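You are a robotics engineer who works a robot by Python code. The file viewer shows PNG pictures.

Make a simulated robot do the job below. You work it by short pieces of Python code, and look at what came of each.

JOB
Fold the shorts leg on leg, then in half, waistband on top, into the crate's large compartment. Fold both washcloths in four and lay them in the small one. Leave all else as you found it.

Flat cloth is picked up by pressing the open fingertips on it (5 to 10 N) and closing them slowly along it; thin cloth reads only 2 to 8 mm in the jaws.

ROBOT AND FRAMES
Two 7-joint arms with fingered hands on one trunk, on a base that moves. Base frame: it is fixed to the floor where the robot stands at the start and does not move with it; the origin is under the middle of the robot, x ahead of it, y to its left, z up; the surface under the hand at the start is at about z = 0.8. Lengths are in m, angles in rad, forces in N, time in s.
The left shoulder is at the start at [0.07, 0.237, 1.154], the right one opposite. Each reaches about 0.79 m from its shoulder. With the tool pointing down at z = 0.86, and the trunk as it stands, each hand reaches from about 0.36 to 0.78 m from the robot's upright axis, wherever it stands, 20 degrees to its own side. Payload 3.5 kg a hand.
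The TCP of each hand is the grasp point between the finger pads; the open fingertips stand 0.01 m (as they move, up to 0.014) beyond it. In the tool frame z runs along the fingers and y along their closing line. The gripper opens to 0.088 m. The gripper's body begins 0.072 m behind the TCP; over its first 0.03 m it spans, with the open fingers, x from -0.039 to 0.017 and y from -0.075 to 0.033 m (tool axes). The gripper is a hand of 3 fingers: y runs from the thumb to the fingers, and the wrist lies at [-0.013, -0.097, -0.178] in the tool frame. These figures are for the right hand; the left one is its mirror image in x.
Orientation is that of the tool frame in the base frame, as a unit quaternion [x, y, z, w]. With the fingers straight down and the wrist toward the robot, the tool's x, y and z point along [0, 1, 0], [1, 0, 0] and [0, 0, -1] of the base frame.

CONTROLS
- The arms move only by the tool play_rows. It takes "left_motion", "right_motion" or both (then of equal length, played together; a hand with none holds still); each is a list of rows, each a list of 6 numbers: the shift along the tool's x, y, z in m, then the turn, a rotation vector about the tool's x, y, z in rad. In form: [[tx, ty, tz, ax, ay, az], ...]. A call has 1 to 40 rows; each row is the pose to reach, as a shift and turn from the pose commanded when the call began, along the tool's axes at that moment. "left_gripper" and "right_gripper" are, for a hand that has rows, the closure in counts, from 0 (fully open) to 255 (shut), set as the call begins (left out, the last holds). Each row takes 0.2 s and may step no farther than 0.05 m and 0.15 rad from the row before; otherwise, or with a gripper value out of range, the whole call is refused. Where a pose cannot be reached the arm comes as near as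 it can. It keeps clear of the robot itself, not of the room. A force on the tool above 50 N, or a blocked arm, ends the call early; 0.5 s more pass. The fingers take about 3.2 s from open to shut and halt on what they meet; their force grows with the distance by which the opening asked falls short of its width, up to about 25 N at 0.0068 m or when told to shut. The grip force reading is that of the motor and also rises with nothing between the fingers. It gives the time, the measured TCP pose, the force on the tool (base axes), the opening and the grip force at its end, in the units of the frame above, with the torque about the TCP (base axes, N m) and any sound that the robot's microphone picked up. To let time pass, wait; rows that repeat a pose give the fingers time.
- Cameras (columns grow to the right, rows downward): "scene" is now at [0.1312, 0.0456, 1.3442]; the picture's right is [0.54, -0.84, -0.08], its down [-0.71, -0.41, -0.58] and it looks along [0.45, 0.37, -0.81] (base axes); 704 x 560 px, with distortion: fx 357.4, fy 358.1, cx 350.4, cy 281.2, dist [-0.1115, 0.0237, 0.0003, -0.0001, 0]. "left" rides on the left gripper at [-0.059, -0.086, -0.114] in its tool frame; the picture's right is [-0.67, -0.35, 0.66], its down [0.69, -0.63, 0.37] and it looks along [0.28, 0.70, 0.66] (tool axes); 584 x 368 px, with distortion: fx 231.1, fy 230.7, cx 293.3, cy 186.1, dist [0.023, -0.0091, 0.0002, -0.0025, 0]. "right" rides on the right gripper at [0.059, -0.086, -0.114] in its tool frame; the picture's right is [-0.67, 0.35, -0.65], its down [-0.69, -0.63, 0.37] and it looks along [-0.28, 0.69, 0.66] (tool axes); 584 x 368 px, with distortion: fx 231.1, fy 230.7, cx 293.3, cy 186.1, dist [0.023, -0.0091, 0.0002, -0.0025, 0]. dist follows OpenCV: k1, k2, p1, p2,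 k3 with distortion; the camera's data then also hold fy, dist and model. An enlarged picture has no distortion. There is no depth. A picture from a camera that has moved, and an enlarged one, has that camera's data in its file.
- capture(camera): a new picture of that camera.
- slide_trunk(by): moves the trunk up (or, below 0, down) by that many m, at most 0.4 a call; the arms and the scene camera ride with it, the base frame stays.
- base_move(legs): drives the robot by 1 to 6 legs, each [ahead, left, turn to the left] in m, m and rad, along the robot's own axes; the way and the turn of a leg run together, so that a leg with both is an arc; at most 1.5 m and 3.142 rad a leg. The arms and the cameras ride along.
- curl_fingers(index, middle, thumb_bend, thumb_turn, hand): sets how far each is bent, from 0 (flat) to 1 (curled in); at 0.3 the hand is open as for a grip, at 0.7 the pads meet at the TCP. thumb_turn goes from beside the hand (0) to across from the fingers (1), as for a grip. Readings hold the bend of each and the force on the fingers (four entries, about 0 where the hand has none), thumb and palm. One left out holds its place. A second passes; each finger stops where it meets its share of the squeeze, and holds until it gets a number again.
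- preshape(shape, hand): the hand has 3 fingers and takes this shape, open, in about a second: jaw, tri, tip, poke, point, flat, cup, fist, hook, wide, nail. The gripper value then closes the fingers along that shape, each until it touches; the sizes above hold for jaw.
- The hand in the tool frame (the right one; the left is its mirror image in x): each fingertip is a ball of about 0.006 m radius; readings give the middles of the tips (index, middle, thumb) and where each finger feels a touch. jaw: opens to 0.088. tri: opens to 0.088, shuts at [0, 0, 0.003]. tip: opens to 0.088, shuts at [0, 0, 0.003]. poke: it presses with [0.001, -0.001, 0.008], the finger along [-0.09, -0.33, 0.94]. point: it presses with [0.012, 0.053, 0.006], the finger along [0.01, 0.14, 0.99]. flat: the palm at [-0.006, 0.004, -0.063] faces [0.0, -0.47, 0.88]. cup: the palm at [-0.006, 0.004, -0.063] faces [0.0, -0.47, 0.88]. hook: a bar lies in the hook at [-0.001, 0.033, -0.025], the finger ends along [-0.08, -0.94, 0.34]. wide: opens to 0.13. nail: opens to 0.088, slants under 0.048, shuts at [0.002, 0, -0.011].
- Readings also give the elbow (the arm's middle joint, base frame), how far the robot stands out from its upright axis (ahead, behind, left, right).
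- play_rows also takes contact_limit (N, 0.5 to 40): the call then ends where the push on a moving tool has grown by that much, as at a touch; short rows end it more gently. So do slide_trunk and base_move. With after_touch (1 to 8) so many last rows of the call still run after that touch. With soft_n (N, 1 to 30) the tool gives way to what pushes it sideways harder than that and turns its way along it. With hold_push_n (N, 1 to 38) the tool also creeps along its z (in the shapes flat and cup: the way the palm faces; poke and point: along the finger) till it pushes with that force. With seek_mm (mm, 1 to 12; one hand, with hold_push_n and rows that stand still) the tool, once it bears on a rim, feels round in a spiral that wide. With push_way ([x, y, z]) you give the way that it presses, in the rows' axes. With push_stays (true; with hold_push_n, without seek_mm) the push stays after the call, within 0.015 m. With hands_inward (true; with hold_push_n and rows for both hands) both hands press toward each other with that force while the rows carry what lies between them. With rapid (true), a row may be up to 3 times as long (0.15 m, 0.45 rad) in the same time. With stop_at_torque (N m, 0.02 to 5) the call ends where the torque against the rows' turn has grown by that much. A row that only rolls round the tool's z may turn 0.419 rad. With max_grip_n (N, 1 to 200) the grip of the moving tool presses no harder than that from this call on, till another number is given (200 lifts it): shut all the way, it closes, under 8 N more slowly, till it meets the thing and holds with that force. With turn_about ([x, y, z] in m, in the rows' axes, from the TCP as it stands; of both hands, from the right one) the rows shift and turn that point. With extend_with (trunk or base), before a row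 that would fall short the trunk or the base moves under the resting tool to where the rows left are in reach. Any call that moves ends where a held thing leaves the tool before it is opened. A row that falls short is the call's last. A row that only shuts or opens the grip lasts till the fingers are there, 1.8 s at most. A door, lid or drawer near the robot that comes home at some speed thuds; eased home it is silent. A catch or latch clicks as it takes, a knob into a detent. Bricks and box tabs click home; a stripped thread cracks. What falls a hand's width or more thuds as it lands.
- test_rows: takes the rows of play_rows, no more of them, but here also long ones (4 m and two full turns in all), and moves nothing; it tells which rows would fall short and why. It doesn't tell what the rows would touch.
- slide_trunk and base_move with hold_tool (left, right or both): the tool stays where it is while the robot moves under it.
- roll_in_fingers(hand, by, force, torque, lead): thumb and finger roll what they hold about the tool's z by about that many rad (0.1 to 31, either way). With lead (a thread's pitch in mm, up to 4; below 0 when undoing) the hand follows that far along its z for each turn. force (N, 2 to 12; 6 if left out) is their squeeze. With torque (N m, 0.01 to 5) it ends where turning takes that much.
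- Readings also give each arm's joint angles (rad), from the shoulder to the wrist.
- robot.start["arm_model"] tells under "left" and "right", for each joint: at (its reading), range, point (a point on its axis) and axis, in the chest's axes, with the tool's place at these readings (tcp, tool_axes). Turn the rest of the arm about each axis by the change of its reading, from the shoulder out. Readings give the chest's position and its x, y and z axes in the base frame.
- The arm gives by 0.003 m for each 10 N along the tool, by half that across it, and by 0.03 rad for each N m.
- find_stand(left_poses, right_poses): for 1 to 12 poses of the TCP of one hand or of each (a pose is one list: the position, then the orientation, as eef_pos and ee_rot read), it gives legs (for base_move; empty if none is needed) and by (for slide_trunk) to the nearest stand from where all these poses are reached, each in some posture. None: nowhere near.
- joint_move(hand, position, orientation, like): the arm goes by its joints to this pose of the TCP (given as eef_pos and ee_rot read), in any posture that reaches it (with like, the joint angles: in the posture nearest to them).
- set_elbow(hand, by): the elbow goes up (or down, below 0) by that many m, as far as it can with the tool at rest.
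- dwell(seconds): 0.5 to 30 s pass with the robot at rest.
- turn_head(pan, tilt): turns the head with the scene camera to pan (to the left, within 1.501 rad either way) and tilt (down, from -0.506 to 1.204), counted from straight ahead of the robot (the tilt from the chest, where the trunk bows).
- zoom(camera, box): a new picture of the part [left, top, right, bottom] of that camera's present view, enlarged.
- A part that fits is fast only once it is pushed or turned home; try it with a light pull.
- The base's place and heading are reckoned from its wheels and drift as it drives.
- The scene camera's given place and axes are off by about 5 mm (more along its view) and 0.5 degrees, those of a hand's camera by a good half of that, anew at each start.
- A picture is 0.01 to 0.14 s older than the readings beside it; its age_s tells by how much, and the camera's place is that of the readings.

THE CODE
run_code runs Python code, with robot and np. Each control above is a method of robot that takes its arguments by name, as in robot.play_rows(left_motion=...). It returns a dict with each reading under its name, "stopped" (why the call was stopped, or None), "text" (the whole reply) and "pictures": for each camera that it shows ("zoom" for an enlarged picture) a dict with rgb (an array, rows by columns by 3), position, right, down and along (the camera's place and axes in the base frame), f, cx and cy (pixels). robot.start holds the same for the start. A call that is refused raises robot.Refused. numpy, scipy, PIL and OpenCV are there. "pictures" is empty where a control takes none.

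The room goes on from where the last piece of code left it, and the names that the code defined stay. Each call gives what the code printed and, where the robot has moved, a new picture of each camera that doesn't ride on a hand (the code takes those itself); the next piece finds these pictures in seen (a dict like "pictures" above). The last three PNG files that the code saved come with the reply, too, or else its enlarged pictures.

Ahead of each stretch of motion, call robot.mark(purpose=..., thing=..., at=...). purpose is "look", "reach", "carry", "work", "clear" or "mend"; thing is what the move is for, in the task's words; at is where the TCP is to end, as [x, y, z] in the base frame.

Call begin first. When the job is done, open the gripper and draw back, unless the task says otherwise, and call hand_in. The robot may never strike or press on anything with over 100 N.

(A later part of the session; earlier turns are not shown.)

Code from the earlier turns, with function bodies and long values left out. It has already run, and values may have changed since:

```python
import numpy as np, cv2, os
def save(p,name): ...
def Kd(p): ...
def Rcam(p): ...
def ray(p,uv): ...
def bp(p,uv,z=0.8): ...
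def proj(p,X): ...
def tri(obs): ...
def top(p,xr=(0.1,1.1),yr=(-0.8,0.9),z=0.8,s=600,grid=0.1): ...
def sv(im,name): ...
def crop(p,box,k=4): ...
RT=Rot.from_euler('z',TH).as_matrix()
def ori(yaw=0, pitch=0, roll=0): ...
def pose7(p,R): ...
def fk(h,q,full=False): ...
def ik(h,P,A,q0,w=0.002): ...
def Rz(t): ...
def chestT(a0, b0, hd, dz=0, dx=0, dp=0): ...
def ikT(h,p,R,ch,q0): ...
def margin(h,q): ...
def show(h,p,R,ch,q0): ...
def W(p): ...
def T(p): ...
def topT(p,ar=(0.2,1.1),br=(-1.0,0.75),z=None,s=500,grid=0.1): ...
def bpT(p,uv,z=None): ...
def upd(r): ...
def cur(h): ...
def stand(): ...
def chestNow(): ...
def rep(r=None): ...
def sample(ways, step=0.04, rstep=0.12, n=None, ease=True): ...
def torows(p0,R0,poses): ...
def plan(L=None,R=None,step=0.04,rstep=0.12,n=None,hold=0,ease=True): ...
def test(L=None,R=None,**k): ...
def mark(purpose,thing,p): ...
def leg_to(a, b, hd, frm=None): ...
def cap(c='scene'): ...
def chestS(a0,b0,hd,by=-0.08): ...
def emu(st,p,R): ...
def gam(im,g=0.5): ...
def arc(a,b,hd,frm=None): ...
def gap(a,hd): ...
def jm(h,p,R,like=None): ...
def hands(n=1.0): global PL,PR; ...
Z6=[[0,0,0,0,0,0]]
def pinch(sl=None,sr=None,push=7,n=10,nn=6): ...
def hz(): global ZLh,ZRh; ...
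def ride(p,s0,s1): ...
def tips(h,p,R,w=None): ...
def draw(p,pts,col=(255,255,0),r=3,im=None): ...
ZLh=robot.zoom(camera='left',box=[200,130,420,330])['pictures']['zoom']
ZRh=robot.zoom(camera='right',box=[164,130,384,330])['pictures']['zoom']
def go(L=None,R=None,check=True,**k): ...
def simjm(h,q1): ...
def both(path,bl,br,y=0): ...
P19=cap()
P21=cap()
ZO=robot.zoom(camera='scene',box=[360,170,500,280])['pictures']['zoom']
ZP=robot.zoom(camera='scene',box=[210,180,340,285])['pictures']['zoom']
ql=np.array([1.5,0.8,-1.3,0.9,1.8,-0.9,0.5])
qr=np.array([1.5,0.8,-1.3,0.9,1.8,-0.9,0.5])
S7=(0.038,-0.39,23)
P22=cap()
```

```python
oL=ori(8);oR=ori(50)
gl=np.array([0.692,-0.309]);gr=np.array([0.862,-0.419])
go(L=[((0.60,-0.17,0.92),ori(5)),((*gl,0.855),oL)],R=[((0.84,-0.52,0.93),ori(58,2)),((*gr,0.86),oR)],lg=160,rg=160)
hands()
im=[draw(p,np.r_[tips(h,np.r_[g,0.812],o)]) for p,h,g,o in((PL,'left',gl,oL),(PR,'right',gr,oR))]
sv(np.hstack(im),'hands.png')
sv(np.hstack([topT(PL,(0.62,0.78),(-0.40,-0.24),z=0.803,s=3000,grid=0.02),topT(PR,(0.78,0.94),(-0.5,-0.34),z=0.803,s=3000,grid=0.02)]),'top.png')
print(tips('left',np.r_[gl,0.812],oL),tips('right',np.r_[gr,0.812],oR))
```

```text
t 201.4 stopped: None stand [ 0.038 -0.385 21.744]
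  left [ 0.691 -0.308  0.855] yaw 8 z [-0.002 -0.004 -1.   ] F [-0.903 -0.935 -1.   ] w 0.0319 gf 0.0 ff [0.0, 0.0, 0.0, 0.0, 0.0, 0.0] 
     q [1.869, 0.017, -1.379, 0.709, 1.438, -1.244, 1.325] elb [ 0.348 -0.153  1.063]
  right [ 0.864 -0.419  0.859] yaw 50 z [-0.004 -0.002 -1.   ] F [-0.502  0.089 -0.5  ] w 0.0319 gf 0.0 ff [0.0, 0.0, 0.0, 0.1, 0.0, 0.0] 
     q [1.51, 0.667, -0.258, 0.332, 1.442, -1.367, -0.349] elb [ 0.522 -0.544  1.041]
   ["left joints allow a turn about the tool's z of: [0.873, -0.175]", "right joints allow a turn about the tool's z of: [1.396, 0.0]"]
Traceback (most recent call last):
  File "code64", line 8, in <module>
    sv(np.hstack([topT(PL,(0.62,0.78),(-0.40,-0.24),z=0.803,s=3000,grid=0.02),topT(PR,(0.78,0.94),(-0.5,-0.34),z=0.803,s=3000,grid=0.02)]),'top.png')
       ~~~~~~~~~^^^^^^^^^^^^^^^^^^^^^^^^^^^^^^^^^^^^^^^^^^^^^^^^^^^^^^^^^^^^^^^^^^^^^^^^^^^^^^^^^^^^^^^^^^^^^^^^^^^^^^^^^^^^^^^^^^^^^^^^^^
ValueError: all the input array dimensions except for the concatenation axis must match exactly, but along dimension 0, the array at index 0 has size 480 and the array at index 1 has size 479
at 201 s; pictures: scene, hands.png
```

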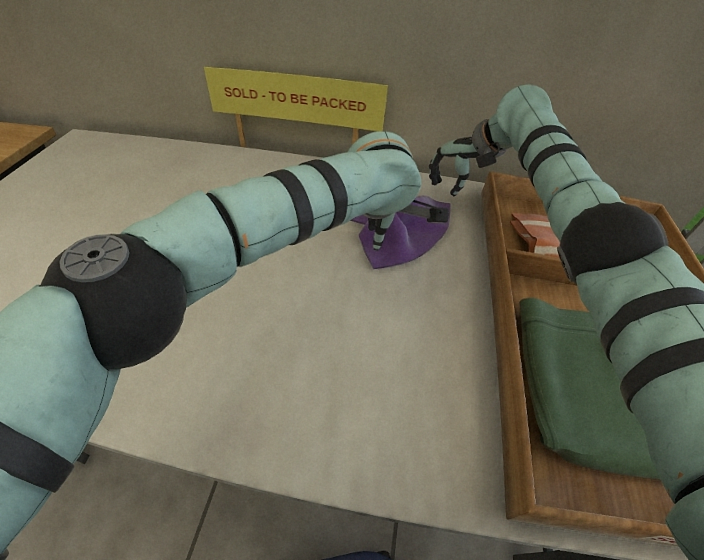

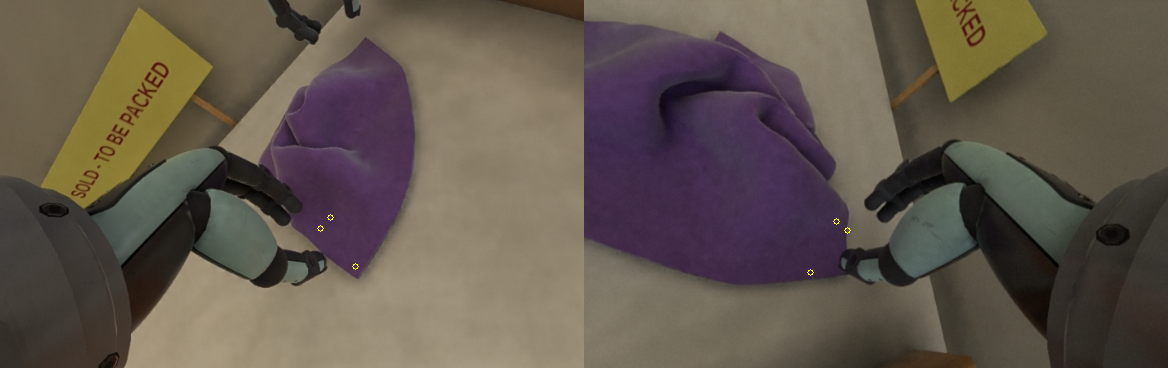

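```python
oR=ori(44);gr=np.array([0.858,-0.42])
go(L=[((*gl,0.825),oL)],R=[((*gr,0.825),oR)],step=0.015,quiet=True)
r=upd(robot.play_rows(left_motion=Z6*7,right_motion=Z6*7,hold_push_n=7));rep()
pinch(0.0,0.0,push=7,n=7)
mark('work','purple washcloth',(0.55,-0.33,1.10))
go(L=[((0.682,-0.298,0.87),ori(5))],R=[((0.848,-0.425,0.87),ori(38))],step=0.018)
hands();hz()
```

```text
t 205.5 stopped: None stand [ 0.038 -0.385 21.744]
  left [ 0.692 -0.309  0.812] yaw 8 z [ 0.005  0.007 -1.   ] F [ 0.092 -2.506  7.5  ] w 0.0336 gf 0.1 ff [0.0, 0.0, 0.0, 0.0, 0.0, 0.1] 
     q [1.801, -0.068, -1.403, 0.574, 1.365, -1.15, 1.276] elb [ 0.344 -0.171  1.036]
  right [ 0.855 -0.42   0.812] yaw 44 z [ 0.006  0.006 -1.   ] F [0.834 0.21  8.1  ] w 0.0331 gf 0.0 ff [0.0, 0.1, 0.0, 0.1, 0.0, 0.0] 
     q [1.3, 0.677, -0.279, 0.607, 1.367, -1.276, -0.14] elb [ 0.512 -0.572  0.984]
   ["left joints allow a turn about the tool's z of: [0.698, 0.0]", "right joints allow a turn about the tool's z of: [1.396, 0.0]"]
t 208.9 stopped: None stand [ 0.038 -0.385 21.744]
  left [ 0.692 -0.308  0.813] yaw 8 z [-0.001  0.007 -1.   ] F [-0.248 -1.729  7.2  ] w 0.0 gf 24.7 ff [0.0, 0.0, 0.0, 0.0, 0.0, 0.1] 
     q [1.803, -0.065, -1.4, 0.579, 1.367, -1.157, 1.276] elb [ 0.344 -0.171  1.037]
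  right [ 0.854 -0.42   0.81 ] yaw 44 z [ 0.004  0.002 -1.   ] F [0.  0.  7.1] w 0.0 gf 24.8 ff [0.1, 0.1, 0.1, 0.0, 0.0, 0.0] 
     q [1.295, 0.677, -0.279, 0.614, 1.365, -1.278, -0.136] elb [ 0.512 -0.572  0.983]
   ["left joints allow a turn about the tool's z of: [0.698, 0.0]", "right joints allow a turn about the tool's z of: [1.396, -0.175]"]
t 211.1 stopped: None stand [ 0.038 -0.385 21.744]
  left [ 0.683 -0.3    0.866] yaw 5 z [ 0.004 -0.002 -1.   ] F [ 0.294 -2.263 -0.2  ] w 0.0 gf 24.4 ff [0.0, 0.1, 0.0, 0.1, 0.0, 0.0] 
     q [1.871, 0.119, -1.393, 0.869, 1.449, -1.25, 1.34] elb [ 0.349 -0.124  1.072]
  right [ 0.848 -0.425  0.866] yaw 38 z [ 0.003  0.    -1.   ] F [-0.033 -0.632  0.9  ] w 0.0 gf 2.8 ff [0.0, 0.0, 0.0, 0.1, 0.0, 0.0] 
     q [1.276, 0.756, -0.286, 0.855, 1.354, -1.44, 0.182] elb [ 0.512 -0.596  0.989]
   ["left joints allow a turn about the tool's z of: [0.873, -0.349]", "right joints allow a turn about the tool's z of: [1.396, -0.349]"]
at 211 s; pictures: scene, hands.png, hz.png
```

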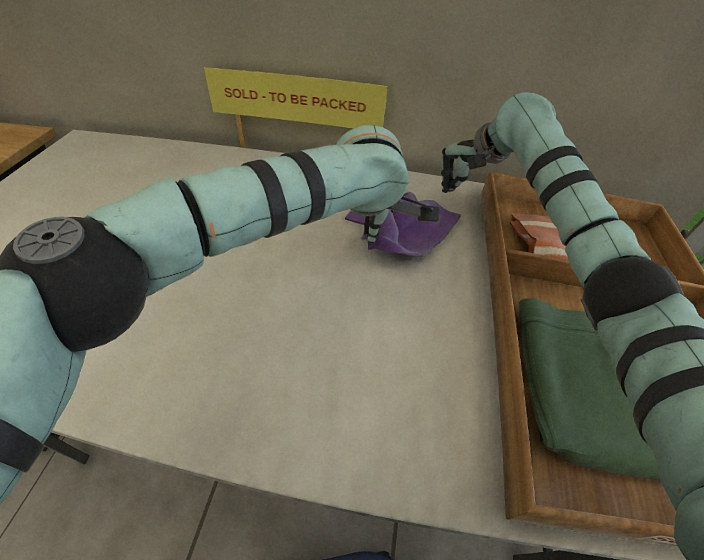

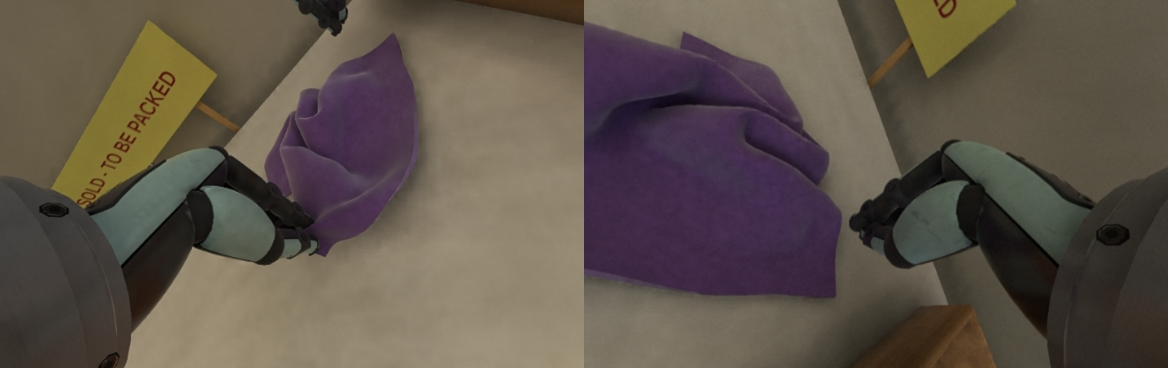

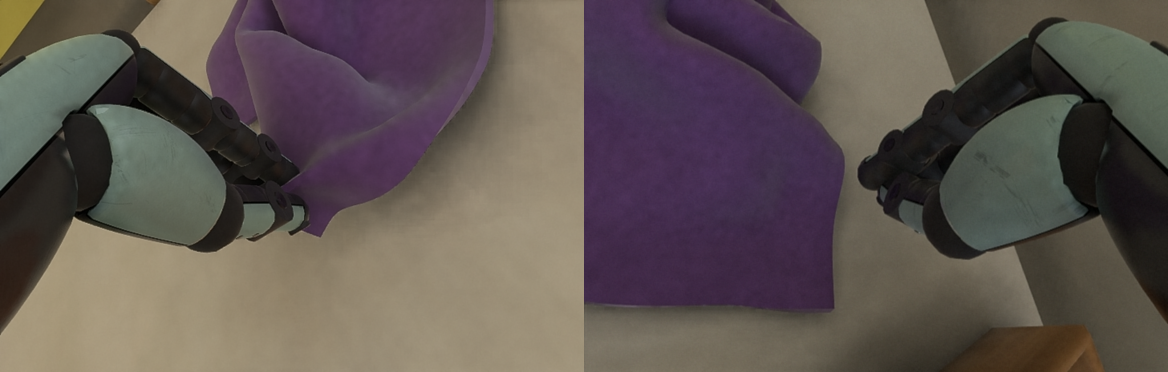

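```python
sv(topT(PR,(0.74,0.92),(-0.50,-0.32),z=0.803,s=3000,grid=0.02),'top.png')
print(bpT(PR,[(251,297),(257,215),(140,294),(0,272)],0.803))
```

```text
[[ 0.849 -0.465  0.803]
 [ 0.877 -0.401  0.803]
 [ 0.778 -0.434  0.803]
 [ 0.727 -0.404  0.803]]
at 211 s; pictures: top.png
```

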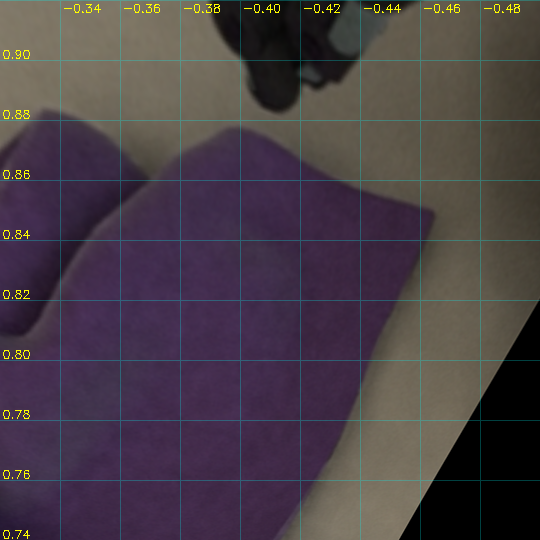

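```python
oR=ori(52);gr=np.array([0.838,-0.424])
mark('mend','purple washcloth',(*gr,0.812))
go(R=[((*gr,0.85),oR),((*gr,0.826),oR)],n=9,rg=125,quiet=True)
r=upd(robot.play_rows(right_motion=Z6*7,hold_push_n=8));rep()
hz();Z0=ZRh['rgb']
pinch(None,0.0,push=8,n=9)
hz();Z1=ZRh['rgb']
mark('work','purple washcloth',(0.55,-0.33,1.10))
go(R=[((0.835,-0.424,0.862),ori(45))],step=0.014)
hands();hz();sv(np.vstack([np.hstack([Z0,Z1]),np.hstack([ZLh['rgb'],ZRh['rgb']])]),'hz.png')
```

```text
t 215.2 stopped: None stand [ 0.038 -0.385 21.744]
  left [ 0.682 -0.299  0.866] yaw 5 z [ 0.005 -0.004 -1.   ] F [-0.244 -2.267 -1.8  ] w 0.0 gf 24.6 ff [0.1, 0.0, 0.1, 0.1, 0.0, 0.1] 
     q [1.869, 0.119, -1.393, 0.867, 1.449, -1.248, 1.339] elb [ 0.349 -0.124  1.072]
  right [ 0.838 -0.424  0.812] yaw 52 z [ 0.001  0.006 -1.   ] F [-0.025 -1.709  6.6  ] w 0.0444 gf 0.1 ff [0.1, 0.0, 0.0, 0.1, 0.1, 0.1] 
     q [1.243, 0.698, -0.234, 0.7, 1.457, -1.377, -0.222] elb [ 0.508 -0.586  0.973]
   ["right joints allow a turn about the tool's z of: [1.745, -0.175]"]
t 219.6 stopped: None stand [ 0.038 -0.385 21.744]
  left [ 0.681 -0.299  0.867] yaw 5 z [ 0.005 -0.004 -1.   ] F [ 0.128 -2.413 -1.4  ] w 0.0 gf 24.8 ff [0.0, 0.0, 0.0, 0.1, 0.1, 0.1] 
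     q [1.869, 0.117, -1.393, 0.864, 1.449, -1.248, 1.337] elb [ 0.349 -0.124  1.072]
  right [ 0.838 -0.423  0.812] yaw 52 z [-0.002  0.004 -1.   ] F [-1.137  0.661  8.1  ] w 0.0 gf 25.0 ff [0.0, 0.0, 0.0, 0.0, 0.0, 0.1] 
     q [1.244, 0.696, -0.234, 0.698, 1.456, -1.382, -0.22] elb [ 0.508 -0.586  0.974]
   ["right joints allow a turn about the tool's z of: [1.745, -0.175]"]
t 221.9 stopped: None stand [ 0.038 -0.385 21.744]
  left [ 0.682 -0.299  0.866] yaw 5 z [ 0.004 -0.002 -1.   ] F [-0.038 -2.563 -0.4  ] w 0.0 gf 24.8 ff [0.0, 0.1, 0.0, 0.0, 0.0, 0.1] 
     q [1.871, 0.122, -1.393, 0.873, 1.449, -1.25, 1.342] elb [ 0.349 -0.123  1.073]
  right [ 0.836 -0.424  0.857] yaw 45 z [-0.003 -0.005 -1.   ] F [-1.944 -0.849 -1.2  ] w 0.0 gf 25.4 ff [0.0, 0.0, 0.0, 0.0, 0.1, 0.0] 
     q [1.239, 0.754, -0.251, 0.883, 1.426, -1.482, 0.065] elb [ 0.509 -0.601  0.98 ]
   ["right joints allow a turn about the tool's z of: [1.745, -0.349]"]
at 222 s; pictures: scene, hands.png, hz.png
```

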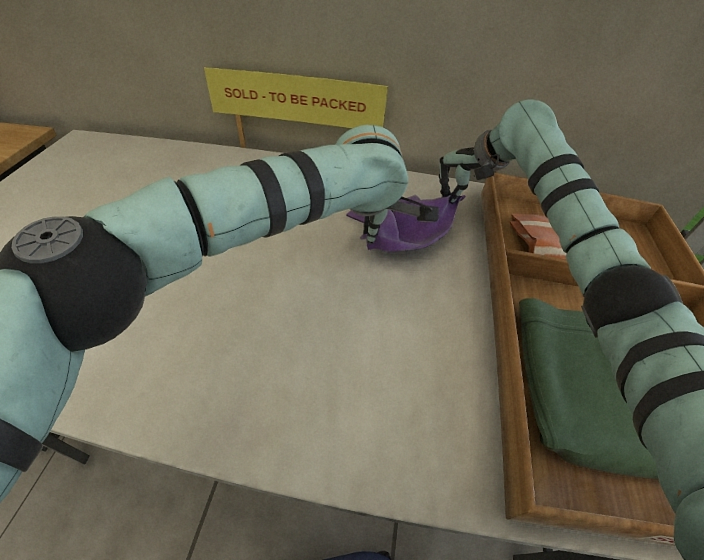

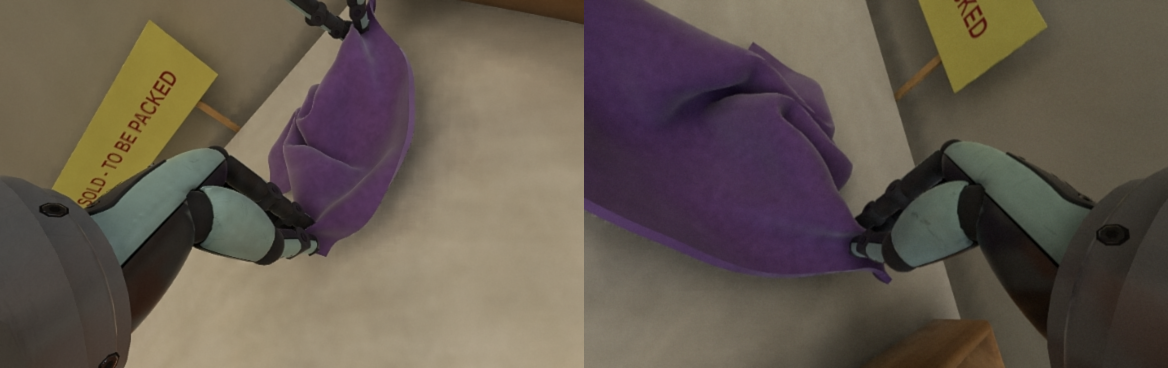

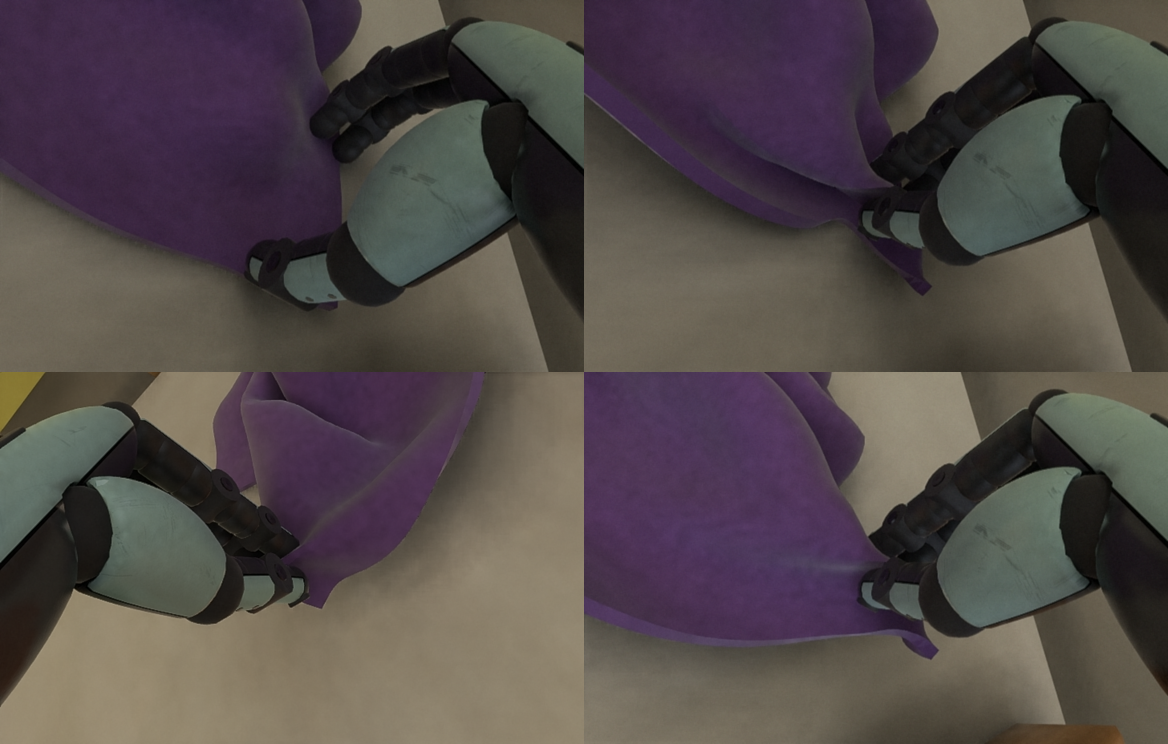

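```python
PH=22.;FO=np.array([0.038,-0.385,0]);RF=Rz(np.radians(PH))
def F(x,y,z): return FO+RF@np.array([x,y,z])
def Fi(p): return (np.array(p)-FO)@RF
def topF(p,xr,yr,z=0.803,s=1200,grid=0.05):
    q=dict(p); q['position']=Fi(T(p['position']))
    for k in ('right','down','along'): q[k]=np.array(p[k])@RT@RF
    return top(q,xr,yr,z,s,grid)
Lw=[((0.65,-0.255,0.96),ori(8,3)),((0.57,-0.165,1.07),ori(14,6)),(F(0.52,0.113,1.11),ori(20,8))]
Rw=[((0.785,-0.42,0.96),ori(40,3)),((0.67,-0.365,1.07),ori(30,6)),(F(0.52,-0.113,1.11),ori(22,8))]
print([round(np.linalg.norm(np.array(a[0])-b[0]),3) for a,b in zip(Lw,Rw)])
go(L=Lw,R=Rw,step=0.03,hold=2)
hands()
```

```text
[np.float64(0.213), np.float64(0.224), np.float64(0.226)]
t 226.2 stopped: None stand [ 0.038 -0.385 21.744]
  left [ 0.478 -0.085  1.11 ] yaw 20 z [ 0.131  0.049 -0.99 ] F [ 0.817 -2.576 -1.3  ] w 0.0 gf 24.8 ff [0.0, 0.1, 0.0, 0.0, 0.1, 0.0] 
     q [2.194, 1.197, -1.29, 2.007, 1.934, -1.766, 1.841] elb [0.172 0.1   1.226]
  right [ 0.561 -0.294  1.11 ] yaw 22 z [ 0.135  0.049 -0.99 ] F [-0.162 -0.688 -1.3  ] w 0.0 gf 25.0 ff [0.1, 0.0, 0.0, 0.0, 0.1, 0.0] 
     q [1.841, 1.007, -0.803, 1.995, 2.032, -2.309, 2.101] elb [ 0.513 -0.605  1.152]
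   ["left joints allow a turn about the tool's z of: [1.92, -1.396]", "right joints allow a turn about the tool's z of: [1.396, -1.92]"]
at 227 s; pictures: scene, hands.png
```

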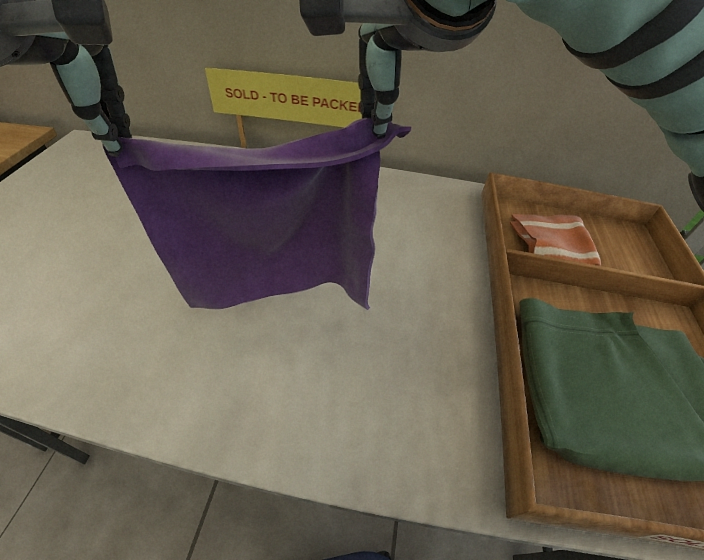

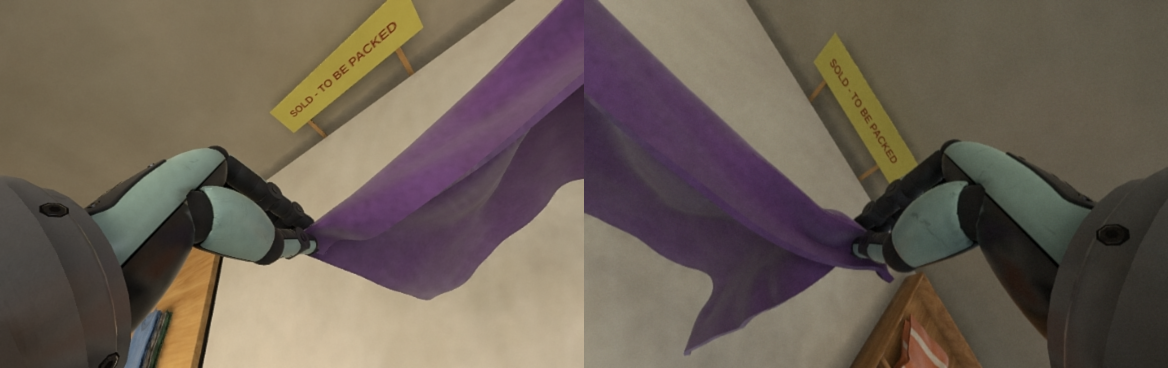

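```python
P23=seen['scene']
for o in [[(P23,(191,307)),(PL,(428,299))],[(P23,(369,309)),(PR,(103,354))],[(P23,(333,283)),(PR,(127,277))],[(P23,(410,129)),(PR,(306,281))]]:
    X,e=tri(o);print(Fi(T(X)),np.round(e))
z=robot.zoom(camera='scene',box=[90,90,430,330]); save(z['pictures']['zoom'],'z1.png')
z=robot.zoom(camera='scene',box=[495,195,615,280]); save(z['pictures']['zoom'],'z2.png')
```

```text
[0.527 0.124 0.857] [0. 0.]
[ 0.454 -0.106  0.904] [2. 3.]
[ 0.52  -0.075  0.882] [0. 0.]
[ 0.497 -0.138  1.112] [1. 1.]
at 229 s; pictures: z1.png, z2.png
```

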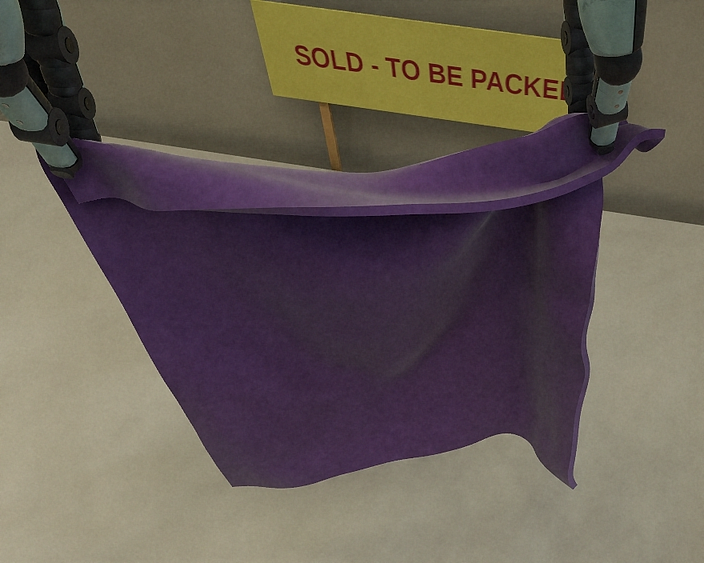

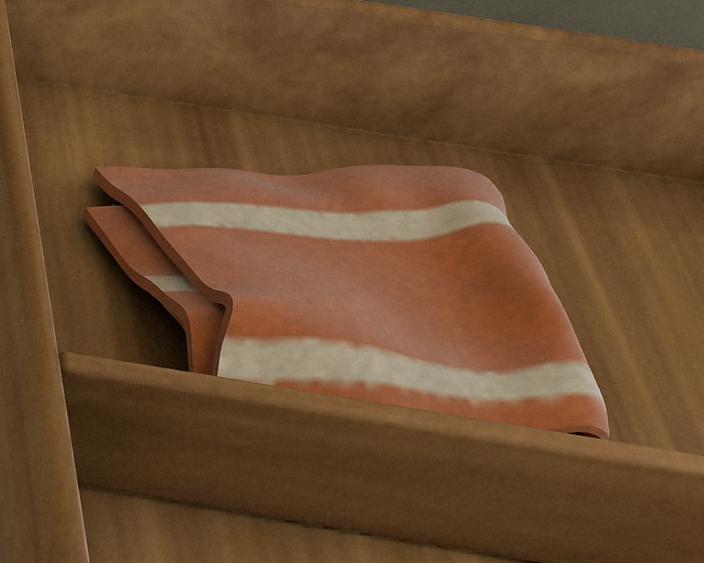

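```python
path=[(0.66,1.10,12),(0.765,1.075,15),(0.735,1.045,15),(0.685,1.015,16),(0.63,0.97,17),(0.565,0.905,18),(0.515,0.852,19),(0.485,0.823,20)]
Lw=[(F(x,0.118,z),ori(22,p)) for x,z,p in path]
Rw=[(F(x+0.015*min(1,i/4),-0.118,z-0.022*(1-min(1,max(0,(i-3)/4)))),ori(22,p)) for i,(x,z,p) in enumerate(path)]
go(L=Lw,R=Rw,step=0.025)
hands();P24=cap()
sv(topF(P24,(0.35,0.85),(-0.25,0.25)),'top.png')
```

```text
t 234.7 stopped: None stand [ 0.038 -0.385 21.744]
  left [ 0.443 -0.096  0.823] yaw 22 z [ 0.311  0.125 -0.942] F [ 0.38  -1.223  0.   ] w 0.0 gf 25.3 ff [0.0, 0.0, 0.1, 0.0, 0.1, 0.0] 
     q [1.485, 1.0, -1.564, 2.374, 0.857, -1.913, 2.492] elb [0.211 0.121 1.041]
  right [ 0.545 -0.307  0.823] yaw 22 z [ 0.314  0.13  -0.94 ] F [ 0.571  0.635 -1.2  ] w 0.0 gf 24.8 ff [0.0, 0.1, 0.0, 0.0, 0.0, 0.0] 
     q [0.894, 0.798, -0.897, 2.311, 0.712, -1.99, 1.937] elb [ 0.457 -0.653  0.896]
   ["left joints allow a turn about the tool's z of: [4.189, -0.349]", "right joints allow a turn about the tool's z of: [1.222, -5.76]"]
at 235 s; pictures: scene, hands.png, top.png
```

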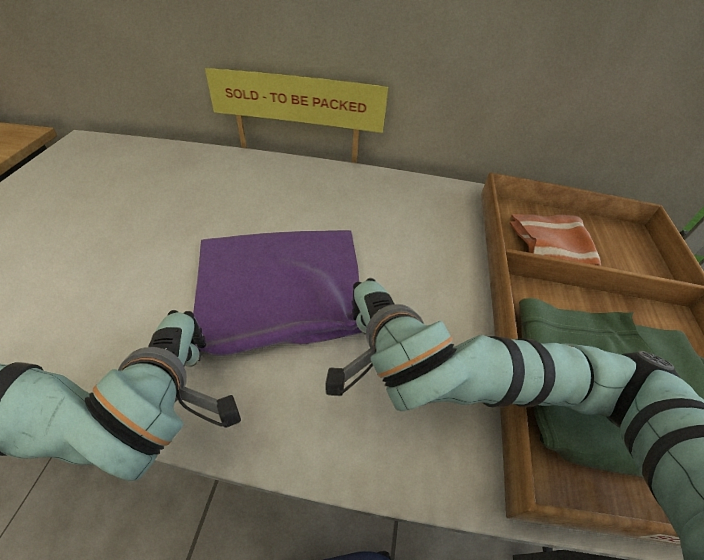

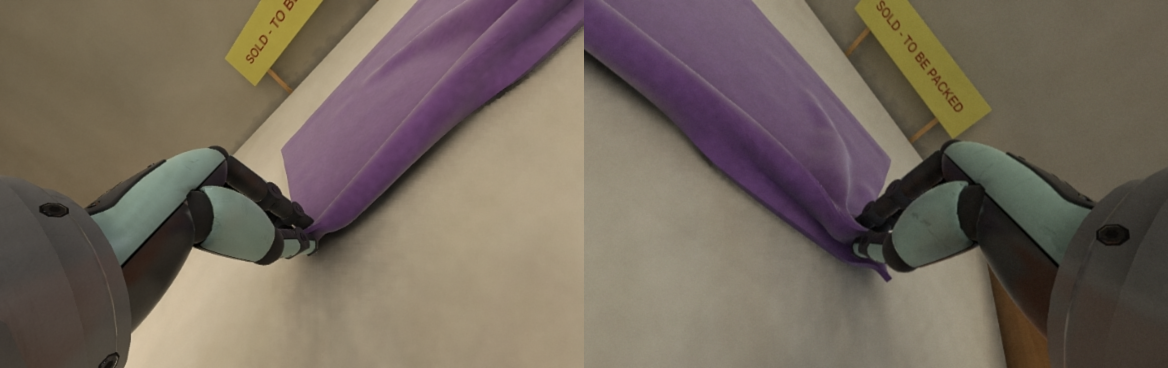

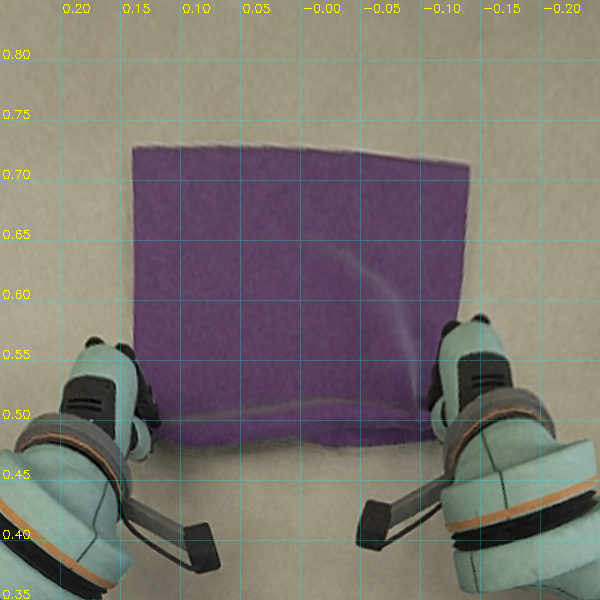

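```python
mark('clear','purple washcloth',F(0.57,-0.11,0.88))
r=upd(robot.set_elbow(hand='right',by=0.14));rep()
go(L=[(F(0.485,0.116,0.845),ori(22,8))],R=[(F(0.498,-0.116,0.84),ori(22,8))],step=0.012,quiet=True)
go(L=[(F(0.485,0.118,0.848),ori(22,4))],R=[(F(0.495,-0.118,0.844),ori(22,4))],n=5,lg=110,rg=110,ease=False,quiet=True)
go(L=[(F(0.49,0.12,0.885),ori(22,2)),(F(0.54,0.115,0.89),ori(22,0))],R=[(F(0.50,-0.12,0.885),ori(22,2)),(F(0.54,-0.11,0.89),ori(22,0))],step=0.025)
hands();P25=cap()
sv(np.hstack([topF(p,(0.35,0.8),(-0.2,0.2)) for p in (P25,PL,PR)]),'top.png')
```

```text
t 236.0 stopped: None stand [ 0.038 -0.385 21.744]
  left [ 0.443 -0.095  0.822] yaw 22 z [ 0.318  0.126 -0.94 ] F [-0.304 -1.599 -1.   ] w 0.0 gf 25.2 ff [0.1, 0.1, 0.0, 0.0, 0.0, 0.0] 
     q [1.482, 1.0, -1.566, 2.374, 0.846, -1.916, 2.496] elb [0.21  0.121 1.04 ]
  right [ 0.545 -0.306  0.823] yaw 22 z [ 0.314  0.13  -0.94 ] F [-0.761 -0.024 -1.3  ] w 0.0 gf 25.2 ff [0.1, 0.0, 0.0, 0.2, 0.0, 0.1] 
     q [1.45, 0.993, -1.51, 2.325, 0.834, -1.873, 2.423] elb [ 0.515 -0.632  1.033]
t 240.5 stopped: None stand [ 0.038 -0.385 21.744]
  left [ 0.496 -0.076  0.89 ] yaw 22 z [-0.004 -0.001 -1.   ] F [ 0.104 -1.652 -1.5  ] w 0.0496 gf 0.1 ff [0.0, 0.0, 0.0, 0.0, 0.1, 0.0] 
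     q [1.721, 1.058, -1.388, 2.056, 1.452, -1.585, 1.962] elb [0.215 0.116 1.111]
  right [ 0.58  -0.285  0.89 ] yaw 22 z [ 0.001 -0.001 -1.   ] F [-0.365 -0.931 -0.3  ] w 0.0496 gf 0.0 ff [0.0, 0.0, 0.1, 0.1, 0.1, 0.1] 
     q [1.679, 1.03, -1.33, 2.054, 1.457, -1.648, 1.981] elb [ 0.519 -0.619  1.1  ]
   ["left joints allow a turn about the tool's z of: [2.443, -1.571]", "right joints allow a turn about the tool's z of: [1.571, -2.443]"]
at 240 s; pictures: scene, hands.png, top.png
```

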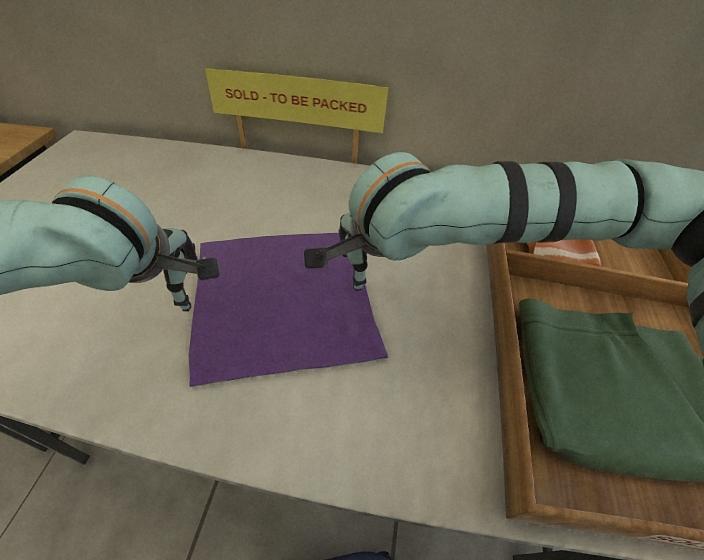

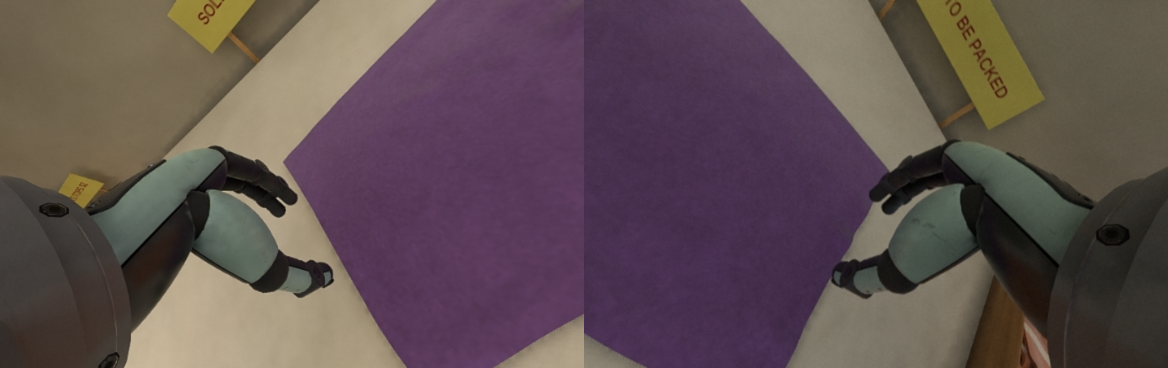

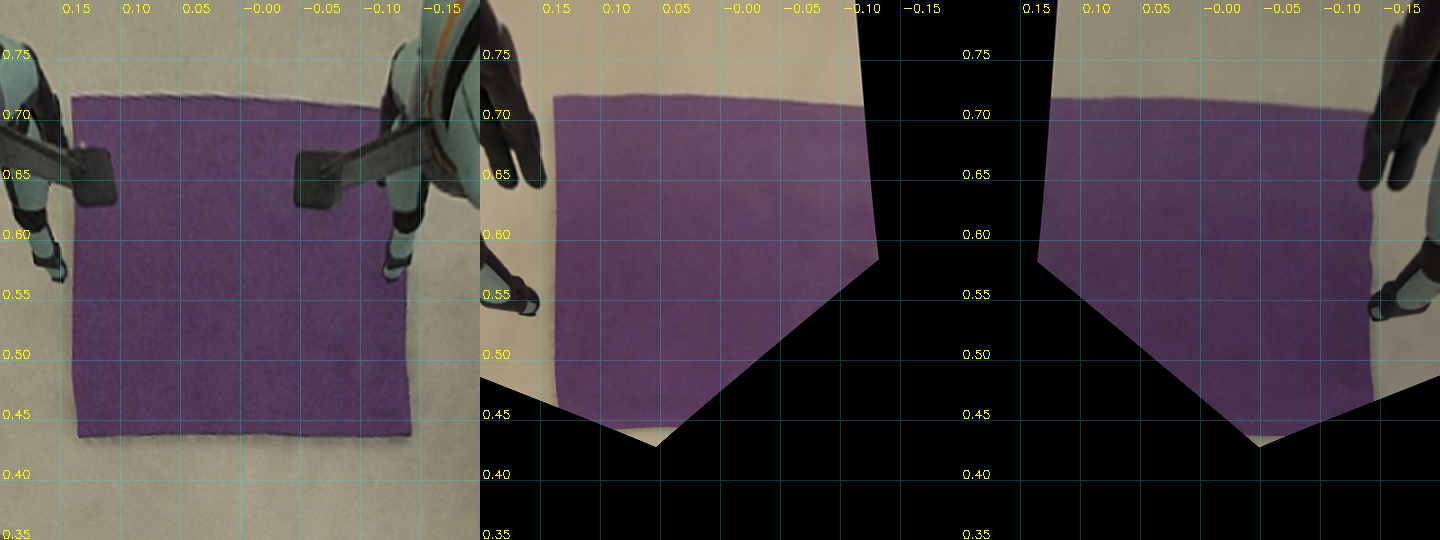

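```python
o0=ori(22)
gl=(0.582,0.108);gr=(0.576,-0.11)
mark('reach','purple washcloth',F(*gr,0.813))
go(L=[(F(gl[0]-0.005,gl[1],0.86),o0),(F(*gl,0.824),o0)],R=[(F(gr[0]-0.005,gr[1],0.86),o0),(F(*gr,0.824),o0)],step=0.025,quiet=True)
r=upd(robot.play_rows(left_motion=Z6*7,right_motion=Z6*7,hold_push_n=8));rep()
pinch(0.0,0.0,push=8,n=10)
mark('work','purple washcloth',F(0.53,-0.11,0.82))
go(L=[(F(*gl,0.89),ori(22,3)),(F(0.63,gl[1],0.965),ori(22,12))],R=[(F(*gr,0.89),ori(22,3)),(F(0.627,gr[1],0.965),ori(22,12))],step=0.022)
hands();z=robot.zoom(camera='scene',box=[150,130,430,330]); save(z['pictures']['zoom'],'z1.png')
```

```text
t 243.9 stopped: None stand [ 0.038 -0.385 21.744]
  left [ 0.537 -0.067  0.812] yaw 22 z [ 0.004  0.001 -1.   ] F [ 1.537 -2.106  9.6  ] w 0.0502 gf 0.1 ff [0.0, 0.0, 0.1, 0.1, 0.0, 0.0] 
     q [1.56, 0.915, -1.414, 1.826, 1.22, -1.433, 1.859] elb [0.237 0.101 1.055]
  right [ 0.613 -0.271  0.812] yaw 22 z [ 0.007  0.001 -1.   ] F [ 0.845 -1.405 10.2  ] w 0.0505 gf 0.0 ff [0.0, 0.0, 0.1, 0.0, 0.0, 0.0] 
     q [1.531, 0.918, -1.381, 1.857, 1.213, -1.475, 1.878] elb [ 0.521 -0.602  1.048]
   ["left joints allow a turn about the tool's z of: [2.793, -1.745]", "right joints allow a turn about the tool's z of: [0.873, -2.967]"]
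t 248.4 stopped: None stand [ 0.038 -0.385 21.744]
  left [ 0.537 -0.068  0.812] yaw 22 z [ 0.001 -0.001 -1.   ] F [ 2.577 -4.662  7.9  ] w 0.0 gf 24.5 ff [0.0, 0.0, 0.0, 0.0, 0.0, 0.1] 
     q [1.562, 0.916, -1.412, 1.827, 1.227, -1.433, 1.857] elb [0.237 0.101 1.055]
  right [ 0.613 -0.271  0.812] yaw 22 z [ 0.003  0.003 -1.   ] F [-0.639  1.11   7.6  ] w 0.0 gf 25.1 ff [0.0, 0.0, 0.1, 0.0, 0.0, 0.1] 
     q [1.532, 0.92, -1.379, 1.859, 1.22, -1.475, 1.876] elb [ 0.521 -0.602  1.049]
   ["left joints allow a turn about the tool's z of: [2.793, -1.745]", "right joints allow a turn about the tool's z of: [0.873, -2.967]"]
t 251.0 stopped: None stand [ 0.038 -0.385 21.744]
  left [ 0.582 -0.049  0.961] yaw 22 z [ 0.195  0.081 -0.977] F [ 0.068 -1.745 -0.4  ] w 0.0 gf 25.0 ff [0.1, 0.1, 0.1, 0.0, 0.0, 0.0] 
     q [1.761, 0.986, -1.286, 1.81, 1.323, -1.531, 1.782] elb [0.234 0.102 1.118]
  right [ 0.662 -0.252  0.961] yaw 22 z [ 0.19   0.078 -0.979] F [-0.174  0.927 -1.1  ] w 0.0 gf 24.9 ff [0.0, 0.0, 0.0, 0.0, 0.1, 0.1] 
     q [1.738, 0.983, -1.25, 1.82, 1.332, -1.571, 1.798] elb [ 0.52  -0.601  1.112]
   ["left joints allow a turn about the tool's z of: [2.618, -1.047]", "right joints allow a turn about the tool's z of: [1.571, -2.618]"]
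at 253 s; pictures: scene, hands.png, z1.png
```

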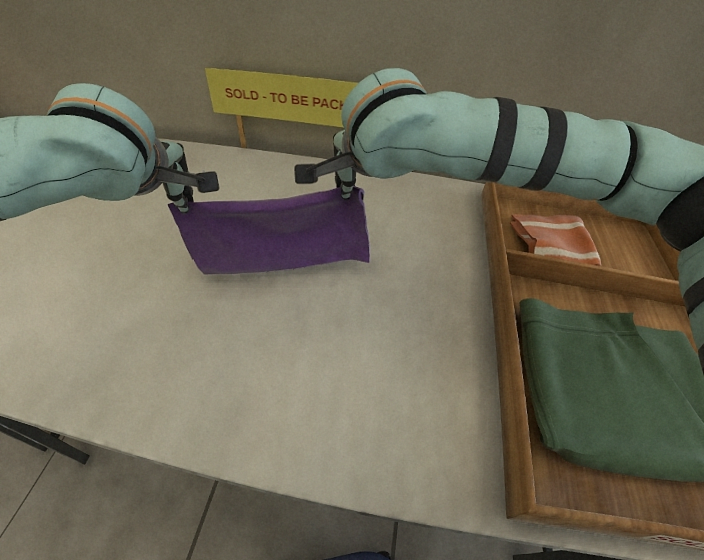

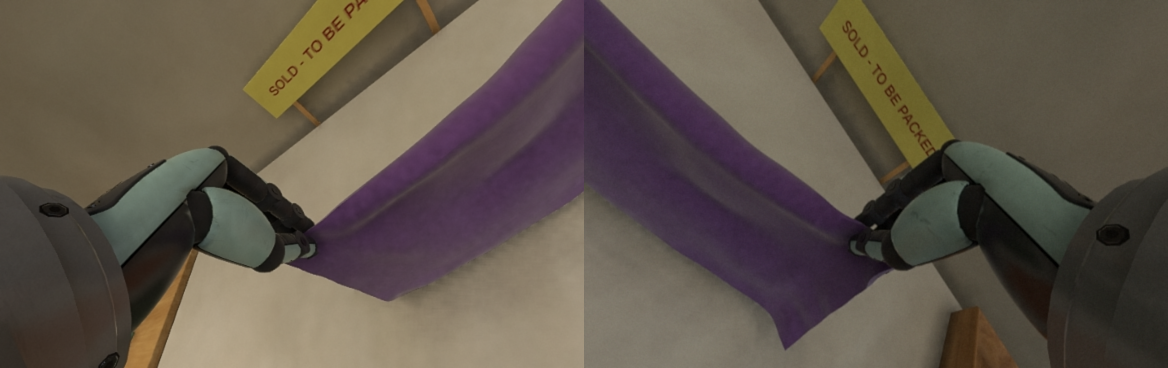

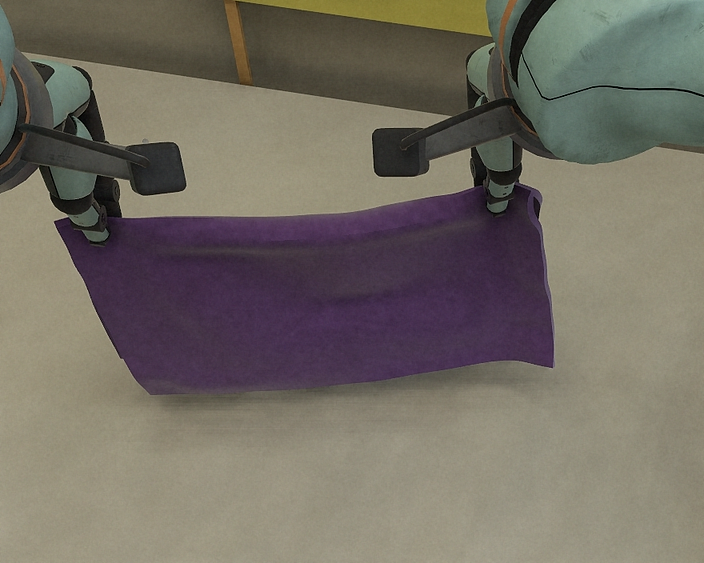

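```python
path=[(0.70,0.955,14),(0.735,0.94,16),(0.712,0.92,18),(0.67,0.898,20),(0.62,0.86,22),(0.575,0.832,25),(0.535,0.821,28)]
Lw=[(F(x,gl[1],z),ori(22,p)) for x,z,p in path];Rw=[(F(x-0.003,gr[1],z),ori(22,p)) for x,z,p in path]
go(L=Lw,R=Rw,step=0.02)
P26=cap()
mark('clear','purple washcloth',F(0.5,-0.11,0.88))
go(L=[(F(0.53,gl[1],0.826),ori(22,28))],R=[(F(0.527,gr[1],0.826),ori(22,28))],n=5,lg=165,rg=165,ease=False,quiet=True)
Lw=[(F(0.51,gl[1],0.862),ori(22,24)),(F(0.50,0.2,0.92),ori(15,10)),(F(0.50,0.29,0.93),ori(10,0))]
Rw=[(F(0.507,gr[1],0.862),ori(27,24)),(F(0.54,-0.07,0.91),ori(65,8)),(F(0.575,-0.01,0.88),ori(105,0))]
mark('reach','purple washcloth',F(0.585,0,0.815))
go(L=Lw,R=Rw,rg=100)
hands();P27=cap()
sv(np.hstack([topF(p,(0.45,0.75),(-0.2,0.2),z=0.806,s=1200,grid=0.02) for p in (P26,P27,PR)]),'top.png')
```

```text
t 257.8 stopped: None stand [ 0.038 -0.385 21.744]
  left [ 0.493 -0.085  0.821] yaw 22 z [ 0.438  0.175 -0.882] F [ 1.185 -2.183  0.5  ] w 0.0 gf 24.9 ff [0.1, 0.1, 0.1, 0.1, 0.0, 0.1] 
     q [1.297, 0.93, -1.395, 2.211, 0.599, -1.838, 2.306] elb [0.203 0.114 0.992]
  right [ 0.572 -0.289  0.822] yaw 22 z [ 0.435  0.178 -0.883] F [ 0.903  0.935 -2.1  ] w 0.0 gf 24.7 ff [0.1, 0.0, 0.0, 0.0, 0.0, 0.0] 
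     q [1.278, 0.929, -1.377, 2.225, 0.6, -1.859, 2.3] elb [ 0.505 -0.634  0.988]
   ["left joints allow a turn about the tool's z of: [4.189, -1.571]", "right joints allow a turn about the tool's z of: [1.571, -4.189]"]
t 263.5 stopped: None stand [ 0.038 -0.385 21.744]
  left [0.393 0.072 0.931] yaw 10 z [-0.002 -0.004 -1.   ] F [ 2.399 -3.196  1.1  ] w 0.0319 gf 0.0 ff [0.0, 0.0, 0.1, 0.1, 0.2, 0.0] 
     q [1.386, 1.721, -1.065, 2.196, 1.637, -1.122, 1.082] elb [0.022 0.163 1.137]
  right [ 0.576 -0.179  0.88 ] yaw 105 z [ 0.002  0.002 -1.   ] F [-0.389 -0.17  -0.8  ] w 0.0525 gf 0.1 ff [0.1, 0.0, 0.0, 0.1, 0.0, 0.0] 
     q [1.642, 0.763, -1.237, 1.405, 2.185, -1.157, -0.25] elb [ 0.525 -0.547  1.065]
   ["left joints allow a turn about the tool's z of: [1.745, -1.222]", "right joints allow a turn about the tool's z of: [2.793, -1.047]"]
at 264 s; pictures: scene, hands.png, top.png
```

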